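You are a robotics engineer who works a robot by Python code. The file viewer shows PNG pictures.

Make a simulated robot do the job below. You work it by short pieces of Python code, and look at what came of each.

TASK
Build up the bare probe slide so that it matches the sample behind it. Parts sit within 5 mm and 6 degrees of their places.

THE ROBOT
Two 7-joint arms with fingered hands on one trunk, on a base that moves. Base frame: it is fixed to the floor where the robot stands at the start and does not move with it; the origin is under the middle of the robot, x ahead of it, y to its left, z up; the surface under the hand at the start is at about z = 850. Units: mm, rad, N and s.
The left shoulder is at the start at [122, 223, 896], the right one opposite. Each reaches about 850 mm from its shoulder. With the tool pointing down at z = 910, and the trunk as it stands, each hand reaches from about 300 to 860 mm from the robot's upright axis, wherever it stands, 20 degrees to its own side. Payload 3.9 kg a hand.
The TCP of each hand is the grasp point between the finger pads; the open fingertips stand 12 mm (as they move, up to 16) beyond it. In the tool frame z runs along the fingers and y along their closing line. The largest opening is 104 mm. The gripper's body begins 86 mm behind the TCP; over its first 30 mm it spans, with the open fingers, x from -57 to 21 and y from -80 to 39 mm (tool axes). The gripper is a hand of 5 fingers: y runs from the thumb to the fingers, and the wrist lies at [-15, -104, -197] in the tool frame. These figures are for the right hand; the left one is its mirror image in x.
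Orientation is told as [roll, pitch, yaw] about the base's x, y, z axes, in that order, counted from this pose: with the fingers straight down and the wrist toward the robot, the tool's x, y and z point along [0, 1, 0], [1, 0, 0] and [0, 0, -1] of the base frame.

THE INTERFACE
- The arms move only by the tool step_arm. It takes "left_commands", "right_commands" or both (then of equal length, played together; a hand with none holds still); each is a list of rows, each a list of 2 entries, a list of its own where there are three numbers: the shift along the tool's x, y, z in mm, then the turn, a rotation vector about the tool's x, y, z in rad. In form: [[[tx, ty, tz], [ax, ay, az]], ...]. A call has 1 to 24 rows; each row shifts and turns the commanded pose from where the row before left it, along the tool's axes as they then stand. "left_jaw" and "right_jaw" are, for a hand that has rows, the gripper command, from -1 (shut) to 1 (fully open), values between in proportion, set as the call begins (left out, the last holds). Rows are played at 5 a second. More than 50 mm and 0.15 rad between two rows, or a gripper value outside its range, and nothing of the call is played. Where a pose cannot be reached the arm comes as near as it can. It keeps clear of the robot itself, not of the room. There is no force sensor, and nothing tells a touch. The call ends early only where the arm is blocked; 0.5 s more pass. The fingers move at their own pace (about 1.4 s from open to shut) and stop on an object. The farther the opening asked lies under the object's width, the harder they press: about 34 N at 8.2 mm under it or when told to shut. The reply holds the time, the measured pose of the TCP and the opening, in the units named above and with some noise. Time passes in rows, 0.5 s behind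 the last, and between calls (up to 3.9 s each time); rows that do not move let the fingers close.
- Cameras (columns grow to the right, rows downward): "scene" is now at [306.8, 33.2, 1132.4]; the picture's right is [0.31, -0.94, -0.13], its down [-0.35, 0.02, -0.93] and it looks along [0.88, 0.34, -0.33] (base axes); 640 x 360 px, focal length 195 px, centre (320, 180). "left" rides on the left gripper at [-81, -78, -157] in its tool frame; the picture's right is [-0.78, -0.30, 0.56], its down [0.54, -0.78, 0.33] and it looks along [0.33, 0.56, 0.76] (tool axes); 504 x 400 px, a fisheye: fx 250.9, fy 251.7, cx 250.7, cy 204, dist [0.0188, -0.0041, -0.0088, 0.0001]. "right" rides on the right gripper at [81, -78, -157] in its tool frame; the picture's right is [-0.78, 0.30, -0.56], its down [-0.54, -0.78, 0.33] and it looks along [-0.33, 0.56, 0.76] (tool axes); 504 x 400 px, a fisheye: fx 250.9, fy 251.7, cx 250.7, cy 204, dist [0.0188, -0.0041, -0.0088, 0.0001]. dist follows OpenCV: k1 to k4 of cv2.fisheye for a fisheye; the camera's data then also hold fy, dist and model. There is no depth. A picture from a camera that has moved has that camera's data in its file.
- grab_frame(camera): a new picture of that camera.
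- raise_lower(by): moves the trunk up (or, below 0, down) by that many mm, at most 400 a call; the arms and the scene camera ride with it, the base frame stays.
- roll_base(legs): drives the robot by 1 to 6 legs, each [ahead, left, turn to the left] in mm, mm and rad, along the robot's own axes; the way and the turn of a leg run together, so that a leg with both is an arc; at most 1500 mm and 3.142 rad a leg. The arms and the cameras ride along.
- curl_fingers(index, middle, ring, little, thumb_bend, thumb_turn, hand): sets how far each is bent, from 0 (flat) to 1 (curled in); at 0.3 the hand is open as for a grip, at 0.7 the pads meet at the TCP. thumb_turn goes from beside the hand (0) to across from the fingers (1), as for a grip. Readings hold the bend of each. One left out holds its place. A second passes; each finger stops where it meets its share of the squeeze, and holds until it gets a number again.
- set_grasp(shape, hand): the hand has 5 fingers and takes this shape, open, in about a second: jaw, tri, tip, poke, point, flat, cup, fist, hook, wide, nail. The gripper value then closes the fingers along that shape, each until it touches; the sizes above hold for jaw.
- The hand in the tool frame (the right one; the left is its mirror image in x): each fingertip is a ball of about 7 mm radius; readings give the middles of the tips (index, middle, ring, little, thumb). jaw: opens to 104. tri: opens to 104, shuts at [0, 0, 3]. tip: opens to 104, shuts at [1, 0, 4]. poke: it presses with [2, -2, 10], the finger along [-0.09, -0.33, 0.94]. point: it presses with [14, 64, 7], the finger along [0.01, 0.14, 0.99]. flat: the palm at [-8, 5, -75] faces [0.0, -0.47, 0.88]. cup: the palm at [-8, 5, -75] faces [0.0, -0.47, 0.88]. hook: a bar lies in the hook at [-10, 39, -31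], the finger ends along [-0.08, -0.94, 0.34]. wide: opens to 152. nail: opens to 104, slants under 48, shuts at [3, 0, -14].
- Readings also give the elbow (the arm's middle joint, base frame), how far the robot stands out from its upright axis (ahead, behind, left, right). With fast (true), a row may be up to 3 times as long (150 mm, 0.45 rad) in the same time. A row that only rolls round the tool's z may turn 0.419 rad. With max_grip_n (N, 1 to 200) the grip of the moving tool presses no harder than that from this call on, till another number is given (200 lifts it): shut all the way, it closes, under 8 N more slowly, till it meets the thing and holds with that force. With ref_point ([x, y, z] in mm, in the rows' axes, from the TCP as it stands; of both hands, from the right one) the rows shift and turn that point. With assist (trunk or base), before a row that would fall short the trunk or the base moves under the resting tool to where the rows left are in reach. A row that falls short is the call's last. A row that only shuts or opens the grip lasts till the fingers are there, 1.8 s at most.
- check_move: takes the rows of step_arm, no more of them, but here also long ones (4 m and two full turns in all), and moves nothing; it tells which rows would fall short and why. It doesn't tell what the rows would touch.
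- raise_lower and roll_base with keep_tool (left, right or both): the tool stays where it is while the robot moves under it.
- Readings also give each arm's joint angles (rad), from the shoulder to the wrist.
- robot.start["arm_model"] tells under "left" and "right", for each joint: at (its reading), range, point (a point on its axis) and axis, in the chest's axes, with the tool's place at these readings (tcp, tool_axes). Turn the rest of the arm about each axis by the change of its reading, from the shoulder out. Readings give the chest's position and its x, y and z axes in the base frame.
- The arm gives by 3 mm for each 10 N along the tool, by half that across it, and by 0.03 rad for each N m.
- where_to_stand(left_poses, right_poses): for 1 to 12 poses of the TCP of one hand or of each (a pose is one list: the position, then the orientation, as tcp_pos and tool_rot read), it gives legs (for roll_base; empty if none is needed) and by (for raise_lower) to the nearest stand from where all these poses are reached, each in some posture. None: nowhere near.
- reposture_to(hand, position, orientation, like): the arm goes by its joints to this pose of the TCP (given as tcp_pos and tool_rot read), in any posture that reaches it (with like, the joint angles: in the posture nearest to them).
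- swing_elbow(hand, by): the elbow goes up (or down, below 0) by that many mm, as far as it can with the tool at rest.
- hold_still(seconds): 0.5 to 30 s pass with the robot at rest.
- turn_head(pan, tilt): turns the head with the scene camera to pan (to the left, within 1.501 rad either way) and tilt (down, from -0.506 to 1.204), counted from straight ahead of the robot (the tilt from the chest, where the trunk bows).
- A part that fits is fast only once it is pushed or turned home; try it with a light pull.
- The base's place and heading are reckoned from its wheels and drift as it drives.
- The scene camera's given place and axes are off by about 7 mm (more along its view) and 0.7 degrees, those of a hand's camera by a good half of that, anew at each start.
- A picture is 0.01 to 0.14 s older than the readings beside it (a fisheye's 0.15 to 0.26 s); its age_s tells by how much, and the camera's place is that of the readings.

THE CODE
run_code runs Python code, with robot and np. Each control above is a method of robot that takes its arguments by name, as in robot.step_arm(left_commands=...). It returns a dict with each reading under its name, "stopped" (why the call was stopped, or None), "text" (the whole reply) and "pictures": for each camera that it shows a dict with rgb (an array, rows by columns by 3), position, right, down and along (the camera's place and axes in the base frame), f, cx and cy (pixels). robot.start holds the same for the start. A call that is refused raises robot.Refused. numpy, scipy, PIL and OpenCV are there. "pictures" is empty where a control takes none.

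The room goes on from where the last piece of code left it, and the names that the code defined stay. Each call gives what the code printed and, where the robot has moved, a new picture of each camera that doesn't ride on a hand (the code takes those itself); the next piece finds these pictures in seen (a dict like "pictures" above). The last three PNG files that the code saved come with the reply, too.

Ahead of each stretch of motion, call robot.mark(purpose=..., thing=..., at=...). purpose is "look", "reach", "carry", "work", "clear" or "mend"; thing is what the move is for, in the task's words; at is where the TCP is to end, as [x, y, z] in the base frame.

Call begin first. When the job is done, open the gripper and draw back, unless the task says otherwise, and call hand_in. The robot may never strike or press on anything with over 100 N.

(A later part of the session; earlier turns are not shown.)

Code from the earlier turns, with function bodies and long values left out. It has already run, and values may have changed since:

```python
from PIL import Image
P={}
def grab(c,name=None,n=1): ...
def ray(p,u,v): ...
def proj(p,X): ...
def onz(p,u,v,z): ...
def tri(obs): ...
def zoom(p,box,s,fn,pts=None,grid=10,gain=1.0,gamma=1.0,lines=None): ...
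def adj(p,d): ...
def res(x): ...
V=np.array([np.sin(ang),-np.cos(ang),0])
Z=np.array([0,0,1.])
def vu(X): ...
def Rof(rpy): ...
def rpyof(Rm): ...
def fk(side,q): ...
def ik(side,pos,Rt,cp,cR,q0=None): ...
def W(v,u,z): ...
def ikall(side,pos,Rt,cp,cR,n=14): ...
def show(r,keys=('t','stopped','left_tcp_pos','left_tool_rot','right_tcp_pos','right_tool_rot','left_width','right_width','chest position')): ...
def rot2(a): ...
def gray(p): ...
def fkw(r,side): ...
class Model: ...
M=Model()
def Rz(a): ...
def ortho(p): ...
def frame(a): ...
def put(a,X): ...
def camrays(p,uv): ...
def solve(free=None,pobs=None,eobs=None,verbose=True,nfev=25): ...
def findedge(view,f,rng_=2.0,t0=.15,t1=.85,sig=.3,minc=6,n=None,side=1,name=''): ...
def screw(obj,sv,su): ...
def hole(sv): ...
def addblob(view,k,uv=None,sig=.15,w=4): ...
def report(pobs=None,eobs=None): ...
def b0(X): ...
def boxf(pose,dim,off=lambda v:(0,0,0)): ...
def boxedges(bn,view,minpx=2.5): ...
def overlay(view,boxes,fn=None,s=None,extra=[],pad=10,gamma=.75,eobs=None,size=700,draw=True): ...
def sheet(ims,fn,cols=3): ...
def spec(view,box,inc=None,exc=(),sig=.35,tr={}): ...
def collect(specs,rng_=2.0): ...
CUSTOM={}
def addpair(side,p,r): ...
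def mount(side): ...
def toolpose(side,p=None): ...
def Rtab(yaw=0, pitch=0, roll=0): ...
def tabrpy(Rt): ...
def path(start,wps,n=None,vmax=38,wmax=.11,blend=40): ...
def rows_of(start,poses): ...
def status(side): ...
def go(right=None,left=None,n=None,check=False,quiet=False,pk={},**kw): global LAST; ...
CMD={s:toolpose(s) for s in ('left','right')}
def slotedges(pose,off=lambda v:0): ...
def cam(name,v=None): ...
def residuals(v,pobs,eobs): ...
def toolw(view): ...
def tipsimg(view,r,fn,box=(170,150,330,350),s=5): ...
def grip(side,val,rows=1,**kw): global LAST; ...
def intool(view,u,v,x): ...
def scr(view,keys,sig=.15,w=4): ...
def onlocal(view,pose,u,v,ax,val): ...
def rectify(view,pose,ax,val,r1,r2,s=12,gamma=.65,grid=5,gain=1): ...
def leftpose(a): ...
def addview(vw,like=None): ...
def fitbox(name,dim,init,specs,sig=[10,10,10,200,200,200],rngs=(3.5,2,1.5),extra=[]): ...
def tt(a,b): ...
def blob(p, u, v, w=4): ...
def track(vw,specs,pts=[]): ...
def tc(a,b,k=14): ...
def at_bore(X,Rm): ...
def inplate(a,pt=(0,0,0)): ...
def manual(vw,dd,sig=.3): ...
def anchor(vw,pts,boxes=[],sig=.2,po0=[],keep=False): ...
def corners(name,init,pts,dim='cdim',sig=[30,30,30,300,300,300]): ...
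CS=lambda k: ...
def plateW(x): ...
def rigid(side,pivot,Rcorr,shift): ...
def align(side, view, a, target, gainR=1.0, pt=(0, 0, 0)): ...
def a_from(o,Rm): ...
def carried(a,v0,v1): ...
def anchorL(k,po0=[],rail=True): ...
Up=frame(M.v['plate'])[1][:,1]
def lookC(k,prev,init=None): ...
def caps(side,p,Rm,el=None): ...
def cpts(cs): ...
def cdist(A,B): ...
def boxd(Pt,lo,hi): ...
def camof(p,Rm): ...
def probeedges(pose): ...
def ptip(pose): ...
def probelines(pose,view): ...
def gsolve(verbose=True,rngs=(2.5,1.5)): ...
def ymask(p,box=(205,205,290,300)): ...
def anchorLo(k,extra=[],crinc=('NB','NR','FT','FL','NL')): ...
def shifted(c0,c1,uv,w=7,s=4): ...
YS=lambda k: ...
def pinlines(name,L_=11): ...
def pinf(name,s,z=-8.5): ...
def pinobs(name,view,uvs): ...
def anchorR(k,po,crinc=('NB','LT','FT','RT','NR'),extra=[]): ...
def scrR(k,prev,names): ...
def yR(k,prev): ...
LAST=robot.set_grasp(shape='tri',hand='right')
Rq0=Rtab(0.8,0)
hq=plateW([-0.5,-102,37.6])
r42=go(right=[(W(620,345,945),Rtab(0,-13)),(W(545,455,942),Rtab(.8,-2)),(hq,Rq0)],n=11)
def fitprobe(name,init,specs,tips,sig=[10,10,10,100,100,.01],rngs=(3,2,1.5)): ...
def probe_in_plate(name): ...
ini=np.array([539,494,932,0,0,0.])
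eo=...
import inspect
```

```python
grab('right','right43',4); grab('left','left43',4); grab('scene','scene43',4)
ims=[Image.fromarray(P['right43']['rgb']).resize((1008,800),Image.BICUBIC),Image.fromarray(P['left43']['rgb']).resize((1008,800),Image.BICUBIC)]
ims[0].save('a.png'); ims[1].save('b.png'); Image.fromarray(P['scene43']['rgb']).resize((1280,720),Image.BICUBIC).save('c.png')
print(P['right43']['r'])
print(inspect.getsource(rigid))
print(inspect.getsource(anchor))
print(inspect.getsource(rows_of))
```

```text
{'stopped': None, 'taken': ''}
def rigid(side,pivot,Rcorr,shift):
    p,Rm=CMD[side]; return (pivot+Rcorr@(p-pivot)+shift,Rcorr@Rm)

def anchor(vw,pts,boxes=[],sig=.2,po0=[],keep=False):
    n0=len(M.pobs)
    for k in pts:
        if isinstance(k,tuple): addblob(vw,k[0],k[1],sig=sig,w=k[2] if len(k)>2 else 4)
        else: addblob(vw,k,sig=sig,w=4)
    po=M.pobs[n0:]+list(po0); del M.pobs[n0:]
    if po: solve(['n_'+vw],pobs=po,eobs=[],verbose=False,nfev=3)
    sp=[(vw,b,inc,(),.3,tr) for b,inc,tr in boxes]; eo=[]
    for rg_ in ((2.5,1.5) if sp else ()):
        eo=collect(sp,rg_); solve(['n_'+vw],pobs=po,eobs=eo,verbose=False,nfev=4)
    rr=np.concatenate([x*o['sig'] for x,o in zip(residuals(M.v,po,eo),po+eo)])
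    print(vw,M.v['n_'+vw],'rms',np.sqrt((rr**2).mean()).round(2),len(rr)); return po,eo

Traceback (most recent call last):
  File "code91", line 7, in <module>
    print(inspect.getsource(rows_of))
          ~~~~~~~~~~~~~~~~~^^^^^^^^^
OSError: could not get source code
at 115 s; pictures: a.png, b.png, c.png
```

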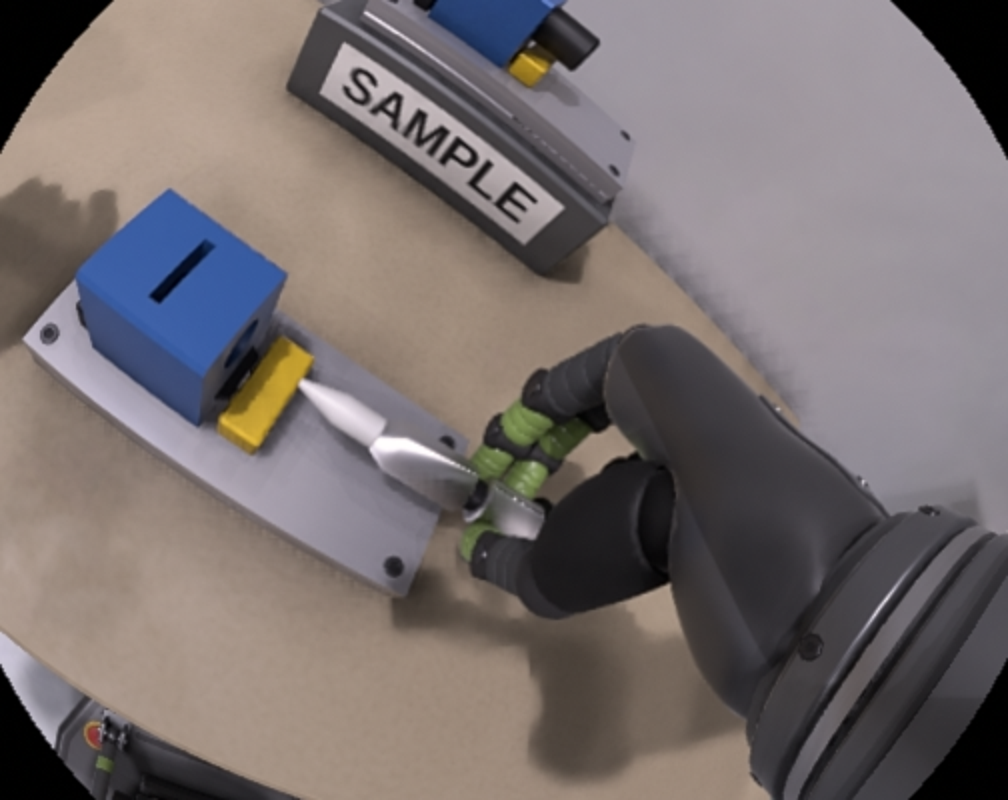

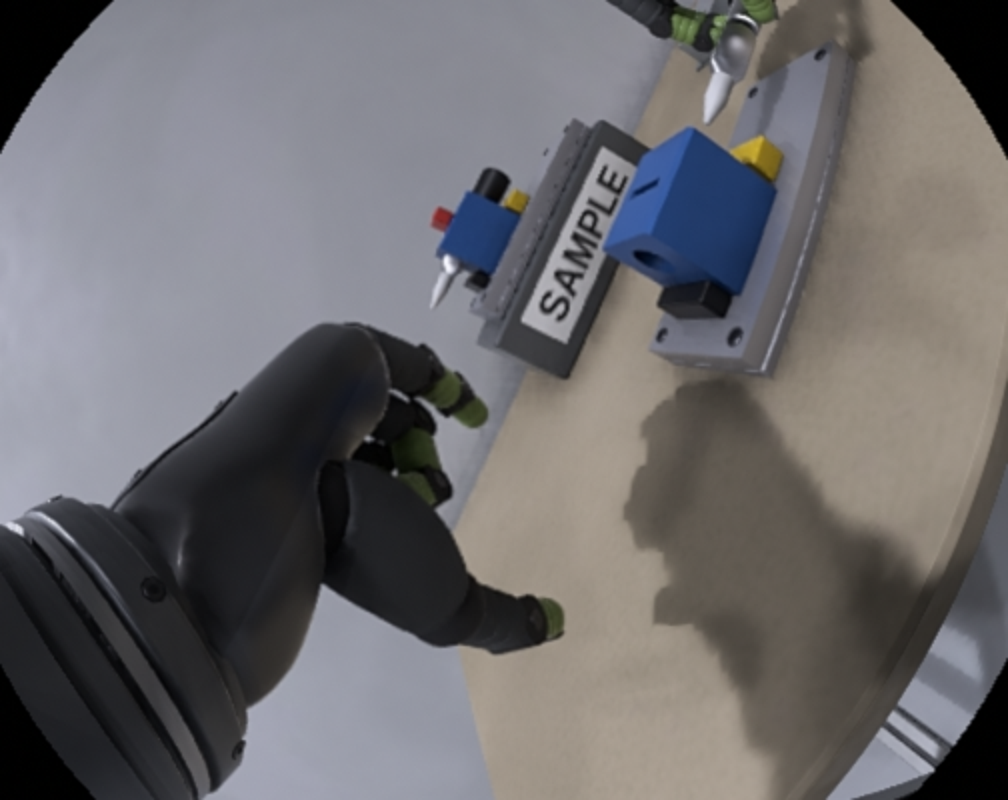

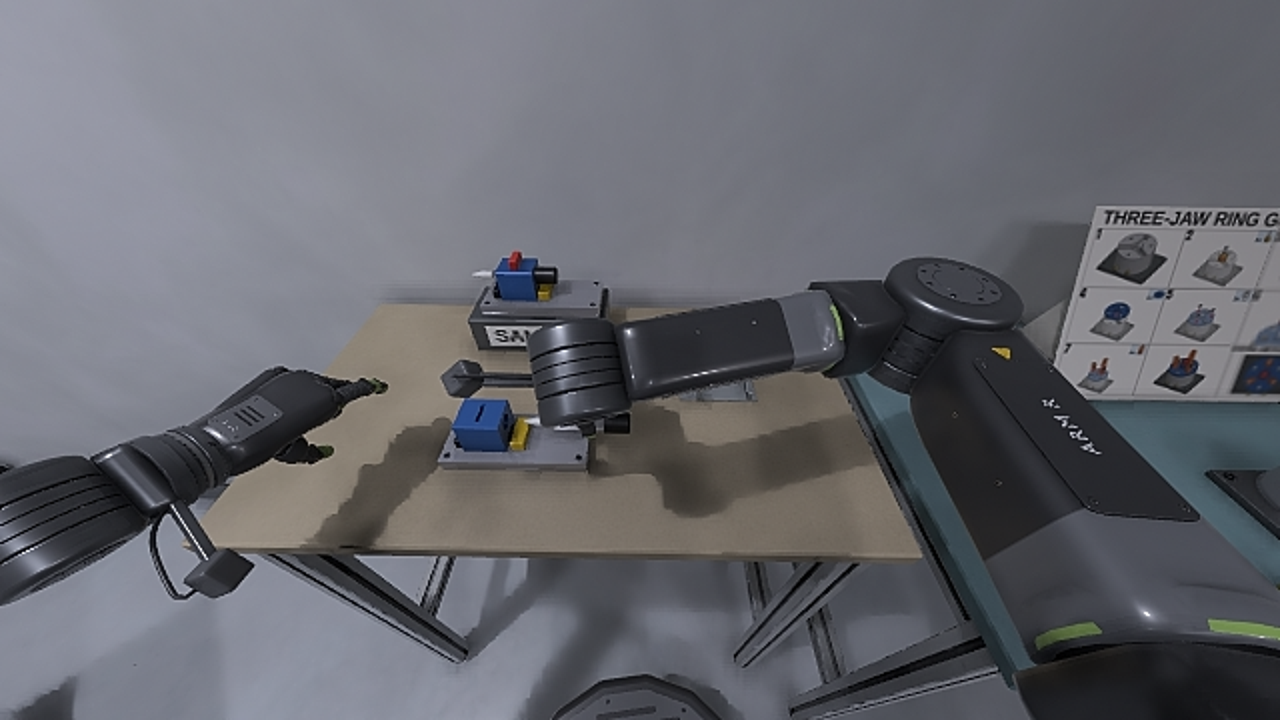

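```python
op,Rp=frame(M.v['plate'])
tgt=align('right','right42',M.v['q42'],(-0.7,-58.4+56,34.3),gainR=.6,pt=(0,60,0))
print(vu(CMD['right'][0]),vu(tgt[0]),tabrpy(tgt[1]))
mid=(tgt[0]-Up*35,tgt[1])
robot.mark(purpose='carry',thing='probe',at=[float(x) for x in tgt[0]+Up*33])
go(right=[mid,tgt],n=7)
grab('right','right43',4); grab('left','left43',4)
a=zoom(P['right43'],(90,120,330,300),4,None,gamma=.8); b=zoom(P['left43'],(290,0,450,180),4,None,gamma=.8)
sheet([a,b],'a.png',2)
```

```text
[538.1  510.3  935.27] [537.7  566.31 934.92] [-0.44  0.01  0.66]
right at [537.45 566.62 936.94] [-0.51 -0.01  0.8 ] | off cmd [-0.24  0.31  2.03] mrad [-1.15 -0.27  2.41] w 15.3
at 118 s; pictures: scene, a.png
```

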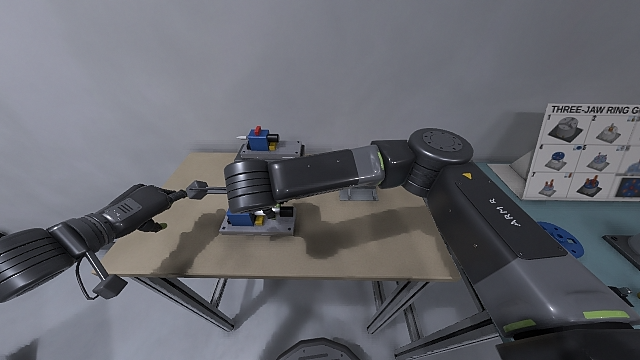

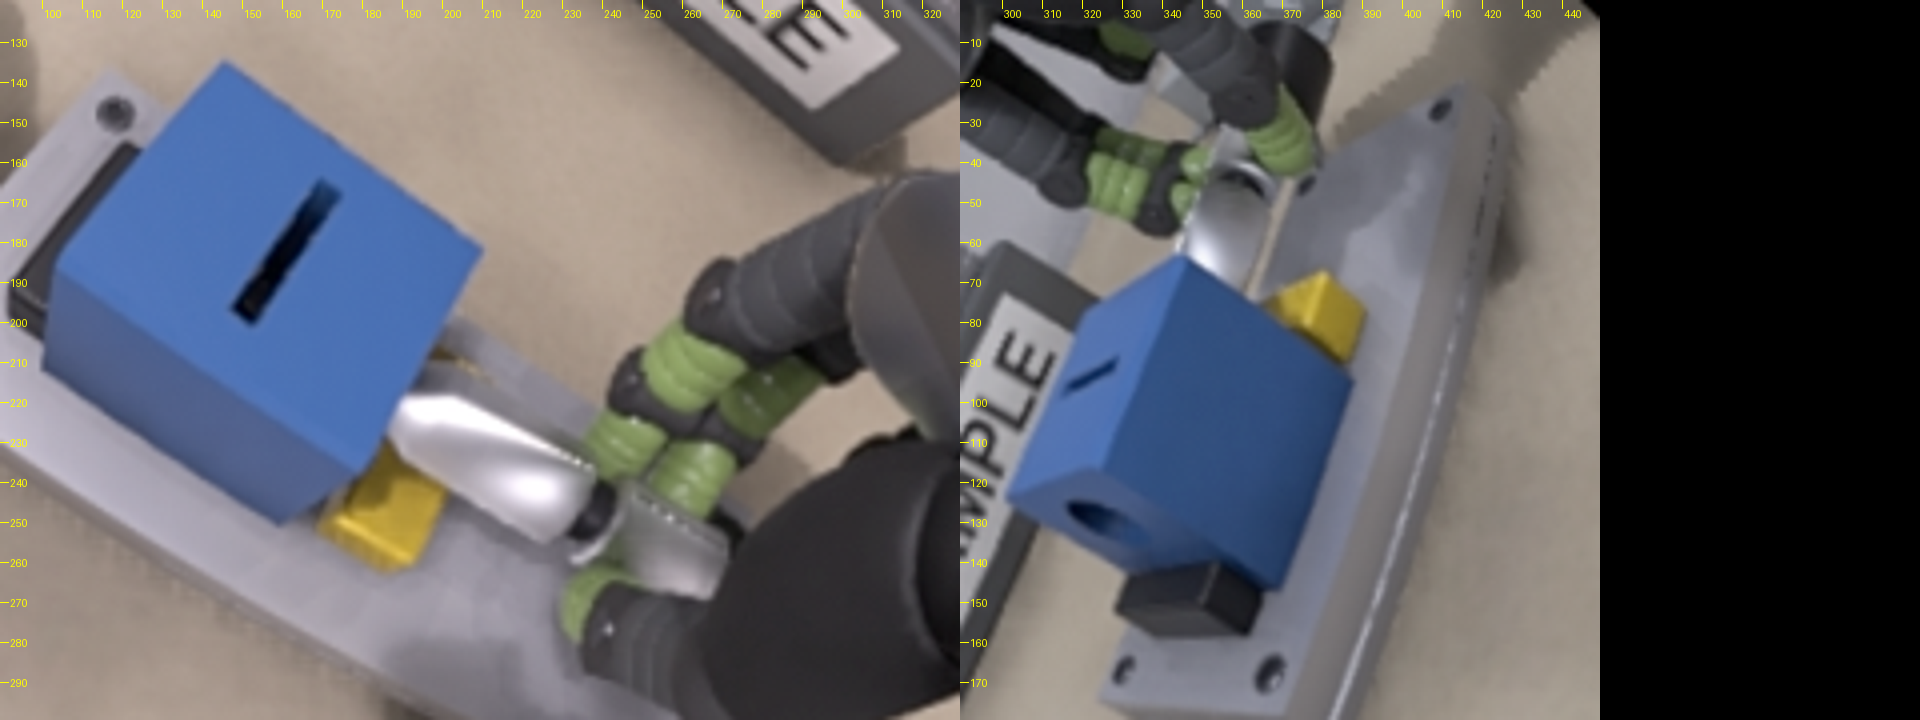

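```python
addview('right43','right42'); addview('left43','left42')
try:
    anchorR(43,scrR(43,42,['pFL','pNR']))
except Exception as e: print('R',e)
try:
    anchorLo(43)
except Exception as e: print('L',e)
init=carried(M.v['q42'],'right42','right43')
M.add('q43',init,[10,10,10,100,100,.01]); print('pred',probe_in_plate('q43'))
eo=fitprobe('q43',init,[('right43',('b2+','b2-')),('left43',('b2+','b2-'))],[],sig=[3,.3,3,4,4,.01])
print(probe_in_plate('q43'))
ims=[overlay(v,['cr'],extra=probelines('q43',v),eobs=eo,size=850) for v in('right43','left43')]
sheet(ims,'a.png',2)
```

```text
right43 [-1.28 -0.43  1.85  1.12 -0.35 -1.22] rms 0.22 27
left43 [ 0.13  0.85 -1.98 -0.76 -0.29  0.09] rms 0.32 32
pred ('cap', array([ -1.1 , -61.94,  35.19]), 'u60', array([-1.33, -1.94, 35.04]), 'tip', array([-1.49, 40.7 , 34.94]), 'yaw', np.float64(0.22), 'pitch up', np.float64(-0.14))

right43: q43b2+ [ 0.  -0.1] q43b2- [-0.1  0.1] 
left43: q43b2+ [0.3 0.2] q43b2- [0.1 0.3] 
('cap', array([ -0.83, -61.94,  34.47]), 'u60', array([-1.03, -1.94, 34.34]), 'tip', array([-1.18, 40.7 , 34.25]), 'yaw', np.float64(0.2), 'pitch up', np.float64(-0.12))
at 118 s; pictures: a.png
```

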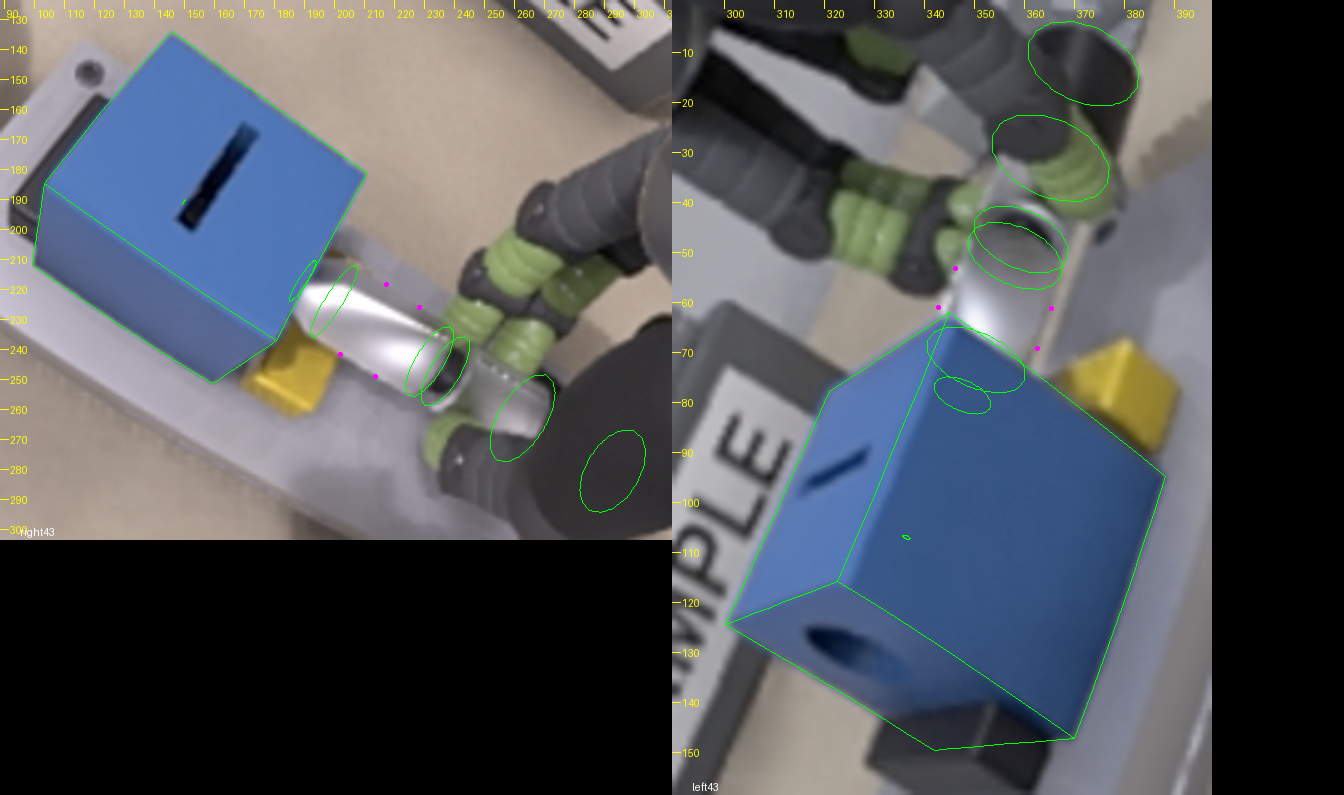

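```python
p0,R0c=CMD['right']
robot.mark(purpose='work',thing='probe',at=[float(x) for x in p0+Up*33])
go(right=[(p0+Up*20+V*.2-Z*.3,R0c)],n=5)
e=np.array(LAST['right_tcp_pos'])-CMD['right'][0]
print('lag',e@Up)
if e@Up>-2.5 and not LAST['stopped']:
    go(right=[(p0+Up*33+V*.2-Z*.3,R0c)],n=3)
grab('right','right44',4); grab('left','left44',4)
a=zoom(P['right44'],(110,120,330,300),4,None,gamma=.8); b=zoom(P['left44'],(290,0,450,180),4,None,gamma=.8)
sheet([a,b],'a.png',2)
```

```text
right at [538.24 588.47 934.92] [-0.59  0.09  0.81] | off cmd [0.32 2.16 0.3 ] mrad [-2.54  1.42  2.64] w 15.3
lag 0.8055668825772784
right at [537.63 600.8  936.31] [-0.5  -0.06  0.75] | off cmd [-0.32  1.49  1.69] mrad [-1.01 -1.24  1.59] w 15.3
at 120 s; pictures: scene, a.png
```

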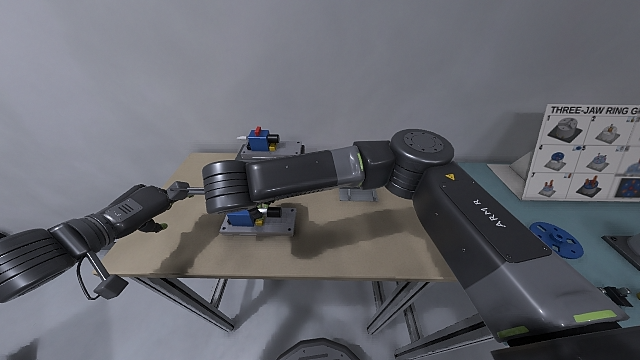

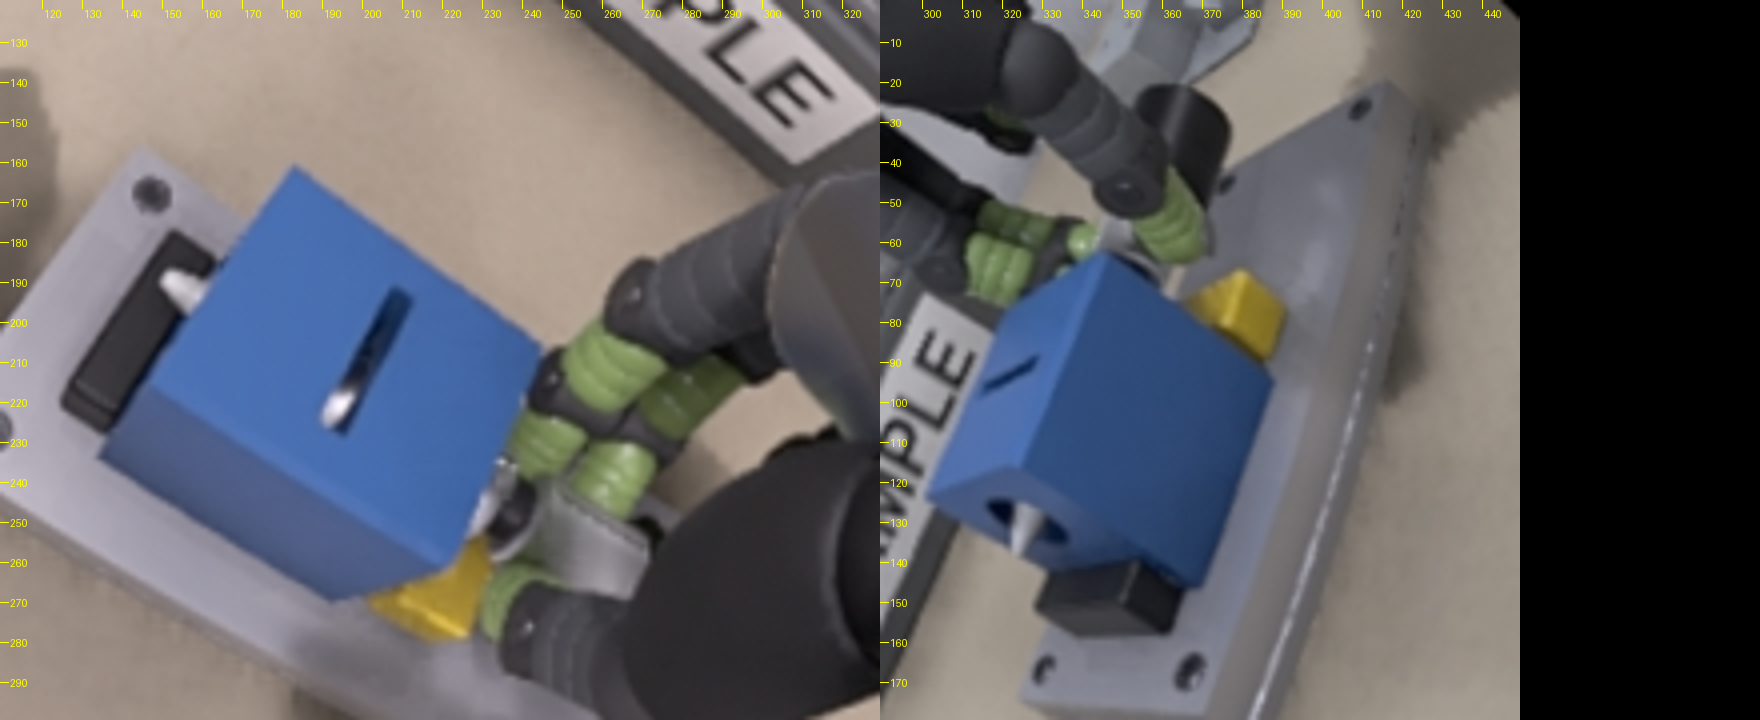

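```python
print(LAST['right_fingertips'])
p0,R0c=CMD['right']
pm=np.array(LAST['right_tcp_pos'])
tips=np.array(LAST['right_fingertips'])
print(tips)
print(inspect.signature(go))
addview('right44','right43'); addview('left44','left43')
try: anchorLo(44)
except Exception as e: print('L',e)
try: anchorR(44,scrR(44,43,['pFL']),crinc=('NB','LT','FT','RT'))
except Exception as e: print('R',e)
M.add('q44',carried(M.v['q43'],'right43','right44'),[10,10,10,100,100,.01]); print(probe_in_plate('q44'))
print('tcp in plate',Rp.T@(toolw('right44')[0]-op))
ims=[overlay(v,['cr'],extra=probelines('q44',v),eobs=[],size=850) for v in('right44','left44')]
sheet(ims,'a.png',2)
```

```text
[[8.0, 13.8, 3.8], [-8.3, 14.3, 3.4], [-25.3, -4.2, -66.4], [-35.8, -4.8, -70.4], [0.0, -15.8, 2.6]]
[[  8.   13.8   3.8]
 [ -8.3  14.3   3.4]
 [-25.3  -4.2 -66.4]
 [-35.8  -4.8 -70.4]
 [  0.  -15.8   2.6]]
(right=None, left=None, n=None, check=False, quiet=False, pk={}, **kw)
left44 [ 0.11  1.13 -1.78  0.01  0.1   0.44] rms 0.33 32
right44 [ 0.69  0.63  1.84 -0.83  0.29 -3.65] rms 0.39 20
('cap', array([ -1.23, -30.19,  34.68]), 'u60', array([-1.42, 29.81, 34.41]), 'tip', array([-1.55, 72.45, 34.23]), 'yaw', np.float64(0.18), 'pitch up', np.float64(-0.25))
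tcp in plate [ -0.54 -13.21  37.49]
at 120 s; pictures: a.png
```

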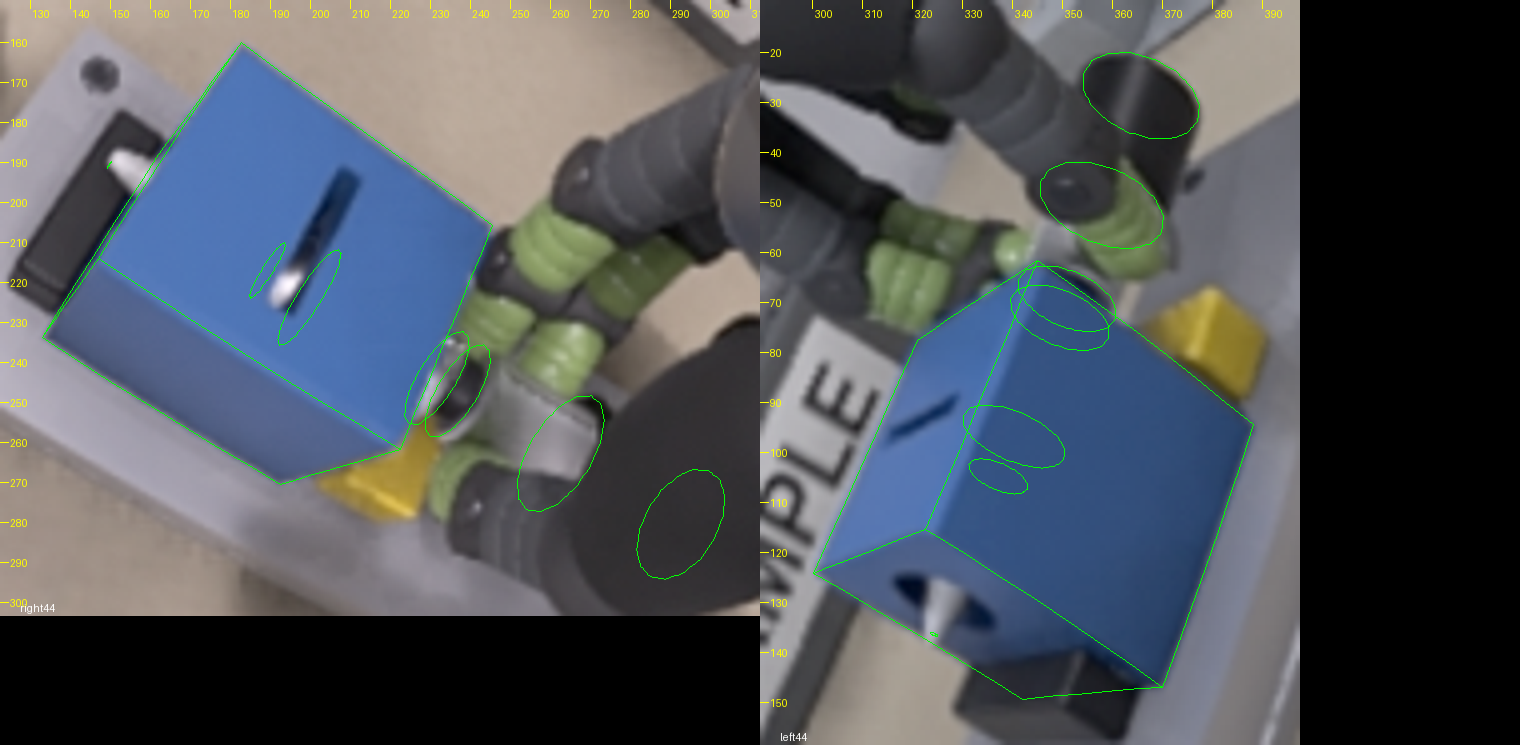

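```python
p0,R0c=CMD['right']
pA=p0-Up*76; pB=pA-V*28.5+Z*0.0
robot.mark(purpose='reach',thing='probe cap',at=[float(x) for x in pB])
grip('right',40/52-1)
go(right=[(pA,R0c),(pB,R0c)],n=8,pk=dict(blend=6))
print(LAST['right_fingertips'])
grab('right','right45',4); grab('left','left45',4)
a=zoom(P['right45'],(60,110,330,320),4,None,gamma=.8); b=zoom(P['left45'],(290,0,450,180),4,None,gamma=.8)
sheet([a,b],'a.png',2)
```

```text
right at [537.36 600.71 936.74] [-0.5  -0.09  0.78] | off cmd [-0.58  1.4   2.12] mrad [-0.92 -1.69  2.06] w 39.9
[[9.1, 26.1, 4.0], [-8.6, 26.9, 3.3], [-24.9, -7.1, -56.6], [-37.1, -7.3, -63.2], [-0.1, -27.4, 3.2]] [0.55, 0.55, 0.96, 0.97, 0.55, 1.0]
right at [508.06 524.08 933.71] [-0.46  0.04  0.83] | off cmd [-1.28  0.77 -0.91] mrad [-0.34  0.61  2.92] w 40.2
[[9.1, 26.1, 4.0], [-8.6, 26.9, 3.3], [-25.3, -7.6, -55.1], [-36.2, -9.7, -61.5], [-0.1, -27.4, 3.2]]
at 124 s; pictures: scene
```

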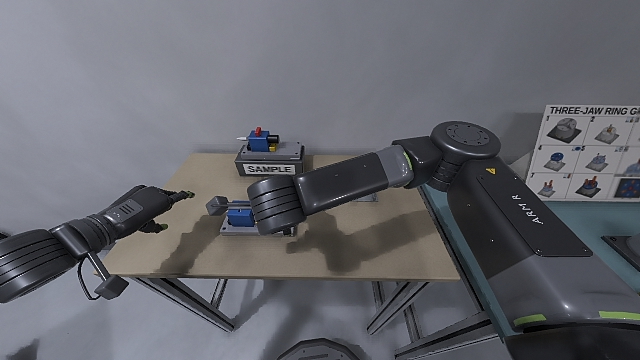

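```python
a=zoom(P['right45'],(60,110,330,320),3,None,gamma=.8); b=zoom(P['left45'],(290,0,450,180),4,None,gamma=.8)
sheet([a,b],'a.png',2)
addview('right45','right42'); addview('left45','left44')
try: anchorLo(45)
except Exception as e: print('L',e)
try: anchorR(45,scrR(45,43,['pFL','pNL','pNR']))
except Exception as e: print('R',e)
eo=fitprobe('q45',M.v['q44'],[('right45',('cap+','cap-')),('left45',('cap+','cap-'))],[],sig=[1,.3,1,10,20,.01])
print(probe_in_plate('q45'))
pw,Rw=toolw('right45'); print([ (Rp.T@(pw+Rw@np.array(t)-op)).round(1) for t in LAST['right_fingertips']])
ims=[overlay(v,['cr'],extra=probelines('q45',v),eobs=eo,size=800) for v in('right45','left45')]
sheet(ims,'b.png',2)
```

```text
left45 [-0.1   1.27 -2.06  0.08  1.1  -1.19] rms 0.44 32
right45 [ 0.9  -0.13 -0.56 -1.6   0.23  0.18] rms 0.74 27

right45: q45cap+ [0.4 0.3 0.3] q45cap- [0.6 0.7 0.8] 
left45: q45cap+ [0.9 0.5] q45cap- [-0.1  0.1] 
('cap', array([ -0.73, -30.19,  32.29]), 'u60', array([-0.79, 29.79, 33.92]), 'tip', array([-0.84, 72.41, 35.08]), 'yaw', np.float64(0.06), 'pitch up', np.float64(1.56))
[array([ -4.8, -79.4,  32.8]), array([ -3.7, -97.1,  33.7]), array([ -37.9, -113.9,   92.3]), array([ -39.8, -124.7,   98.8]), array([-58.2, -89.5,  33.8])]
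at 124 s; pictures: a.png, b.png
```

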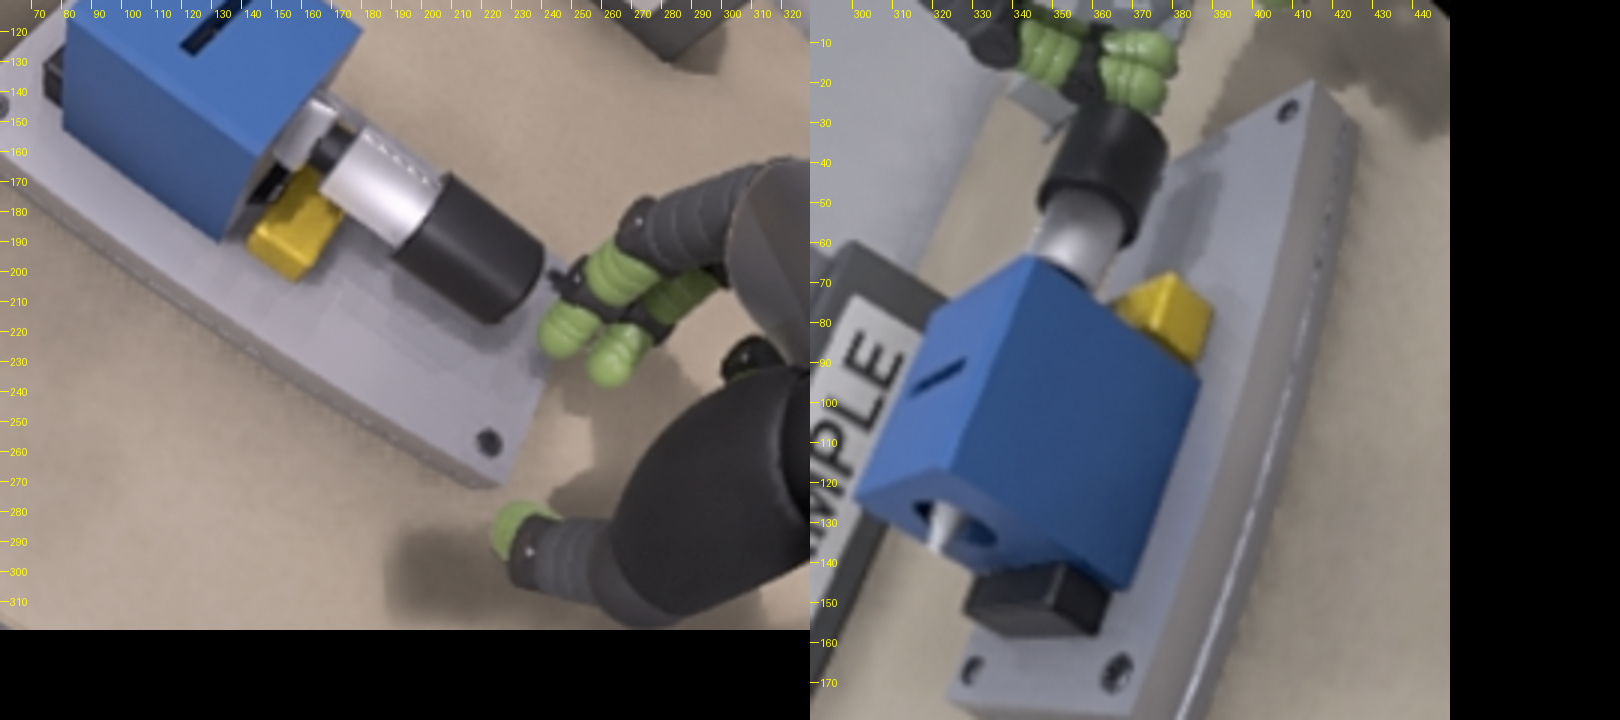

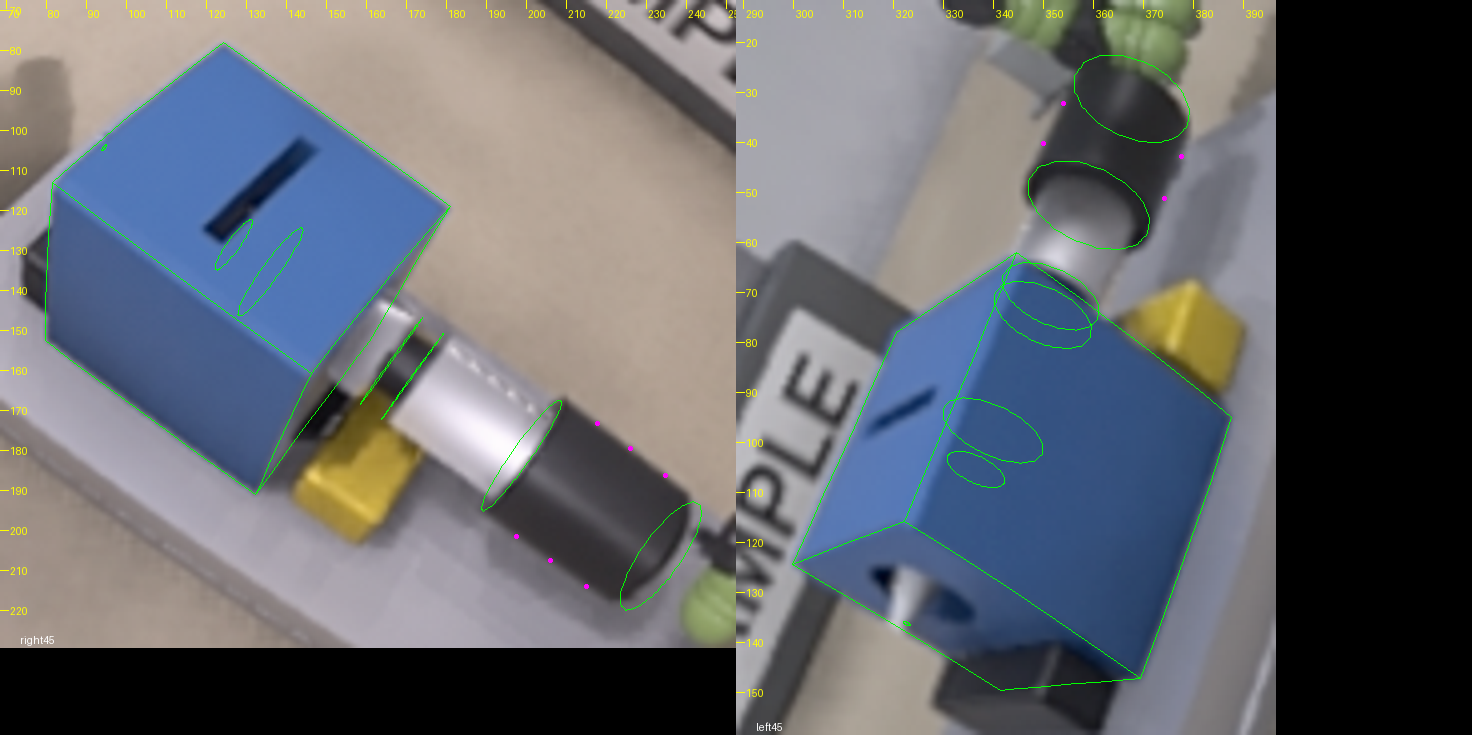

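```python
p0,R0c=CMD['right']
pE=p0+Up*50+V*3+Z*1.0
robot.mark(purpose='work',thing='probe',at=[float(x) for x in pE])
go(right=[(p0+Up*7+V*3-Z*1.8,R0c),(p0+Up*18+V*3+Z*1.0,R0c),(p0+Up*27+V*3+Z*1.0,R0c)],n=7,pk=dict(blend=2))
e=np.array(LAST['right_tcp_pos'])-CMD['right'][0]; print('lag',e@Up)
grab('right','right46',3); grab('left','left46',3)
if e@Up>-2.5 and not LAST['stopped']:
    go(right=[(pE,R0c)],n=6)
    print(LAST['right_fingertips'])
grab('right','right47',4); grab('left','left47',4)
a=zoom(P['right46'],(60,90,330,290),3,None,gamma=.8); b=zoom(P['left46'],(290,0,450,180),3,None,gamma=.8)
c=zoom(P['right47'],(60,90,330,290),3,None,gamma=.8); d=zoom(P['left47'],(290,0,450,180),3,None,gamma=.8)
sheet([a,b,c,d],'a.png',2)
```

```text
right at [512.03 551.71 936.69] [-0.47 -0.08  0.68] | off cmd [-0.35  1.4   1.07] mrad [-0.43 -1.58  0.31] w 40.3
lag 0.6029270350192121
right at [511.85 572.85 936.6 ] [-0.58  0.03  0.65] | off cmd [-0.56 -0.46  0.98] mrad [-2.45  0.39 -0.23] w 39.7
[[9.1, 26.1, 4.0], [-8.6, 26.9, 3.3], [-25.3, -7.6, -55.1], [-36.2, -9.7, -61.5], [-0.1, -27.4, 3.2]]
at 127 s; pictures: scene, a.png
```

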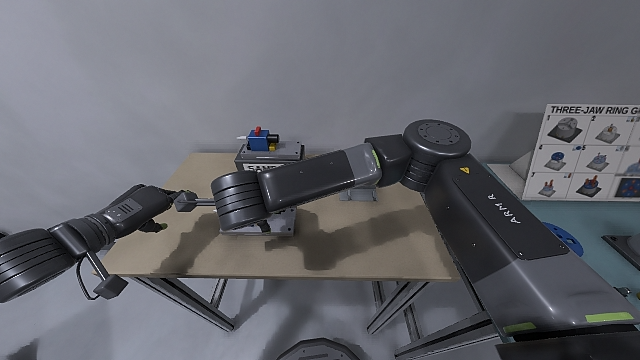

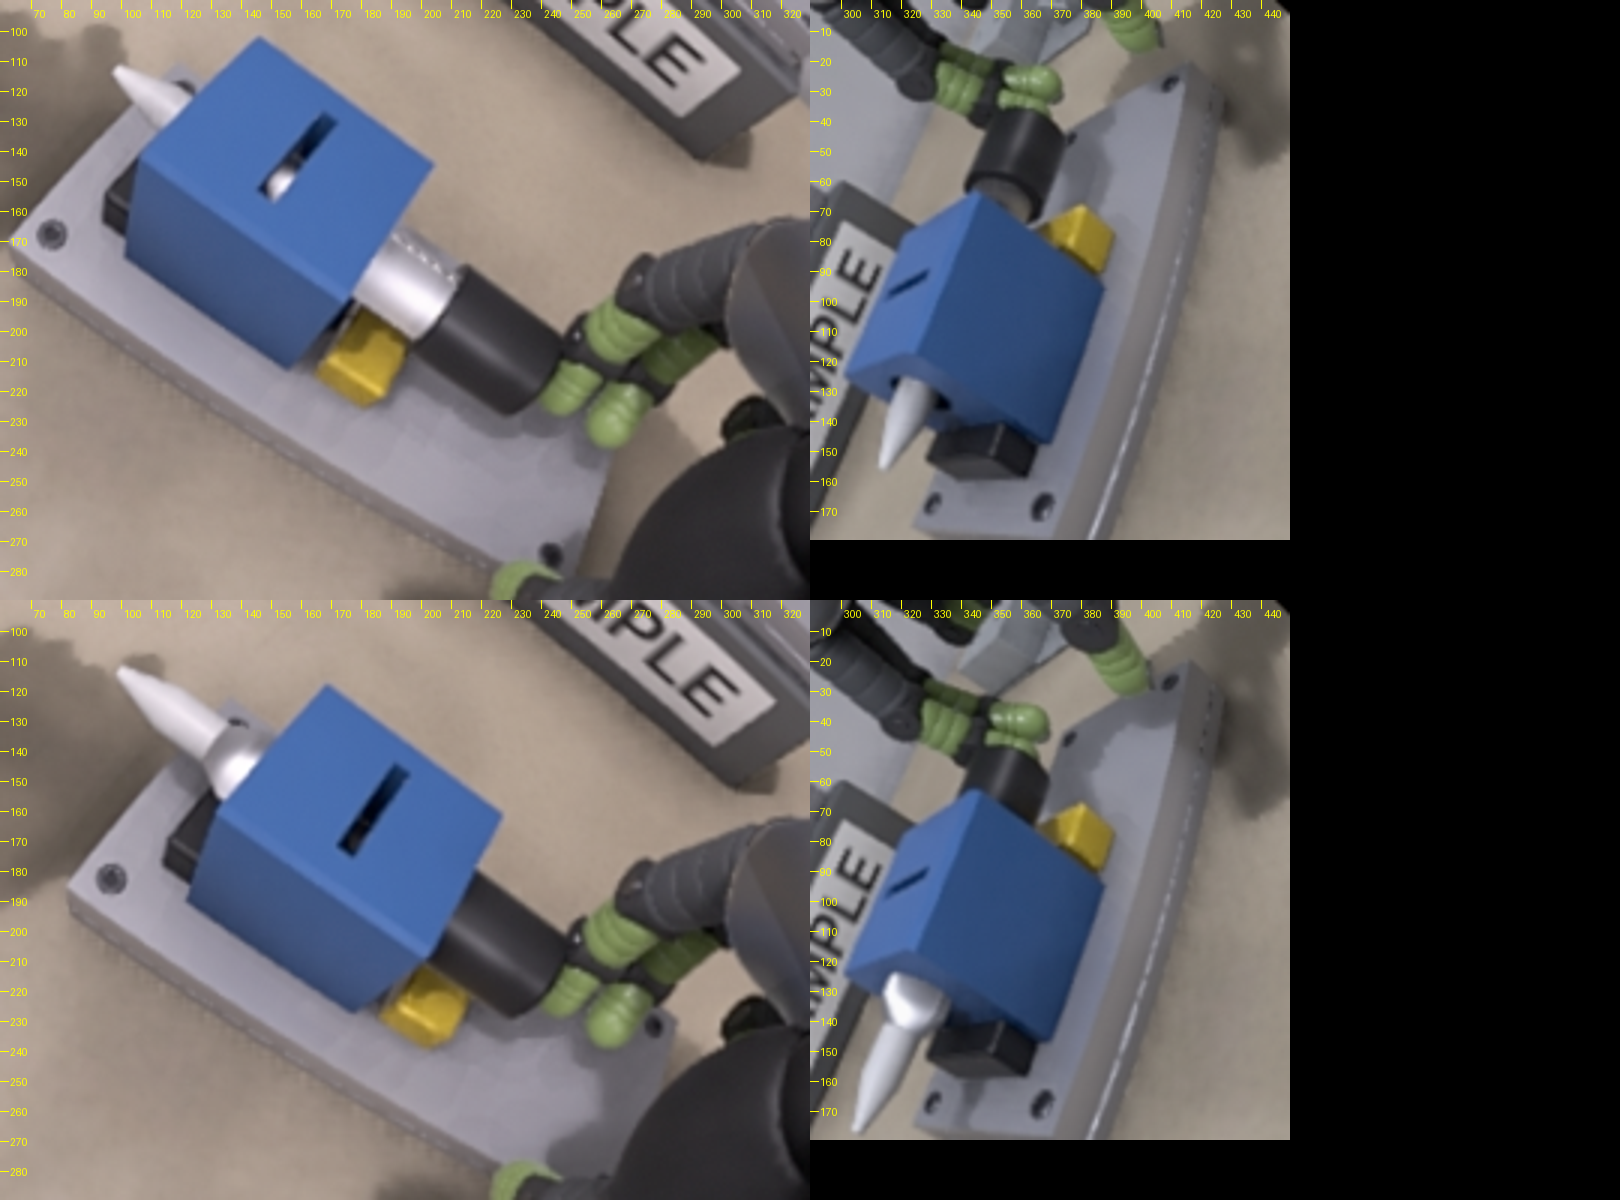

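```python
addview('right47','right45'); addview('left47','left44')
try: anchorLo(47,crinc=('NB','NR','FT','NL'))
except Exception as e: print('L',e)
try: anchorR(47,scrR(47,43,['pNL']),crinc=('NB','LT','FT','RT','NR'))
except Exception as e: print('R',e)
q=M.v['q44'].copy(); q[:3]=M.v['cr'][:3]+np.array([0,-28.2,34.2]); q[3:]=[-2.65,0,0]
M.add('q47',q,[10,10,10,100,100,.01]); print(probe_in_plate('q47'))
ims=[overlay(v,['cr'],extra=probelines('q47',v),eobs=[],size=900) for v in('right47','left47')]
sheet(ims,'b.png',2)
zoom(P['right47'],(160,135,245,235),9,'a.png',gamma=.6)
```

```text
left47 [ 0.63  1.46 -1.38 -1.01  0.6  -0.93] rms 0.31 30
right47 [ 0.59 -0.2   0.97 -1.94  2.18 -1.  ] rms 0.24 24
('cap', array([-0.67,  9.23, 34.23]), 'u60', array([-0.67, 69.23, 34.23]), 'tip', array([ -0.67, 111.87,  34.23]), 'yaw', np.float64(0.0), 'pitch up', np.float64(0.0))
at 127 s; pictures: b.png, a.png
```

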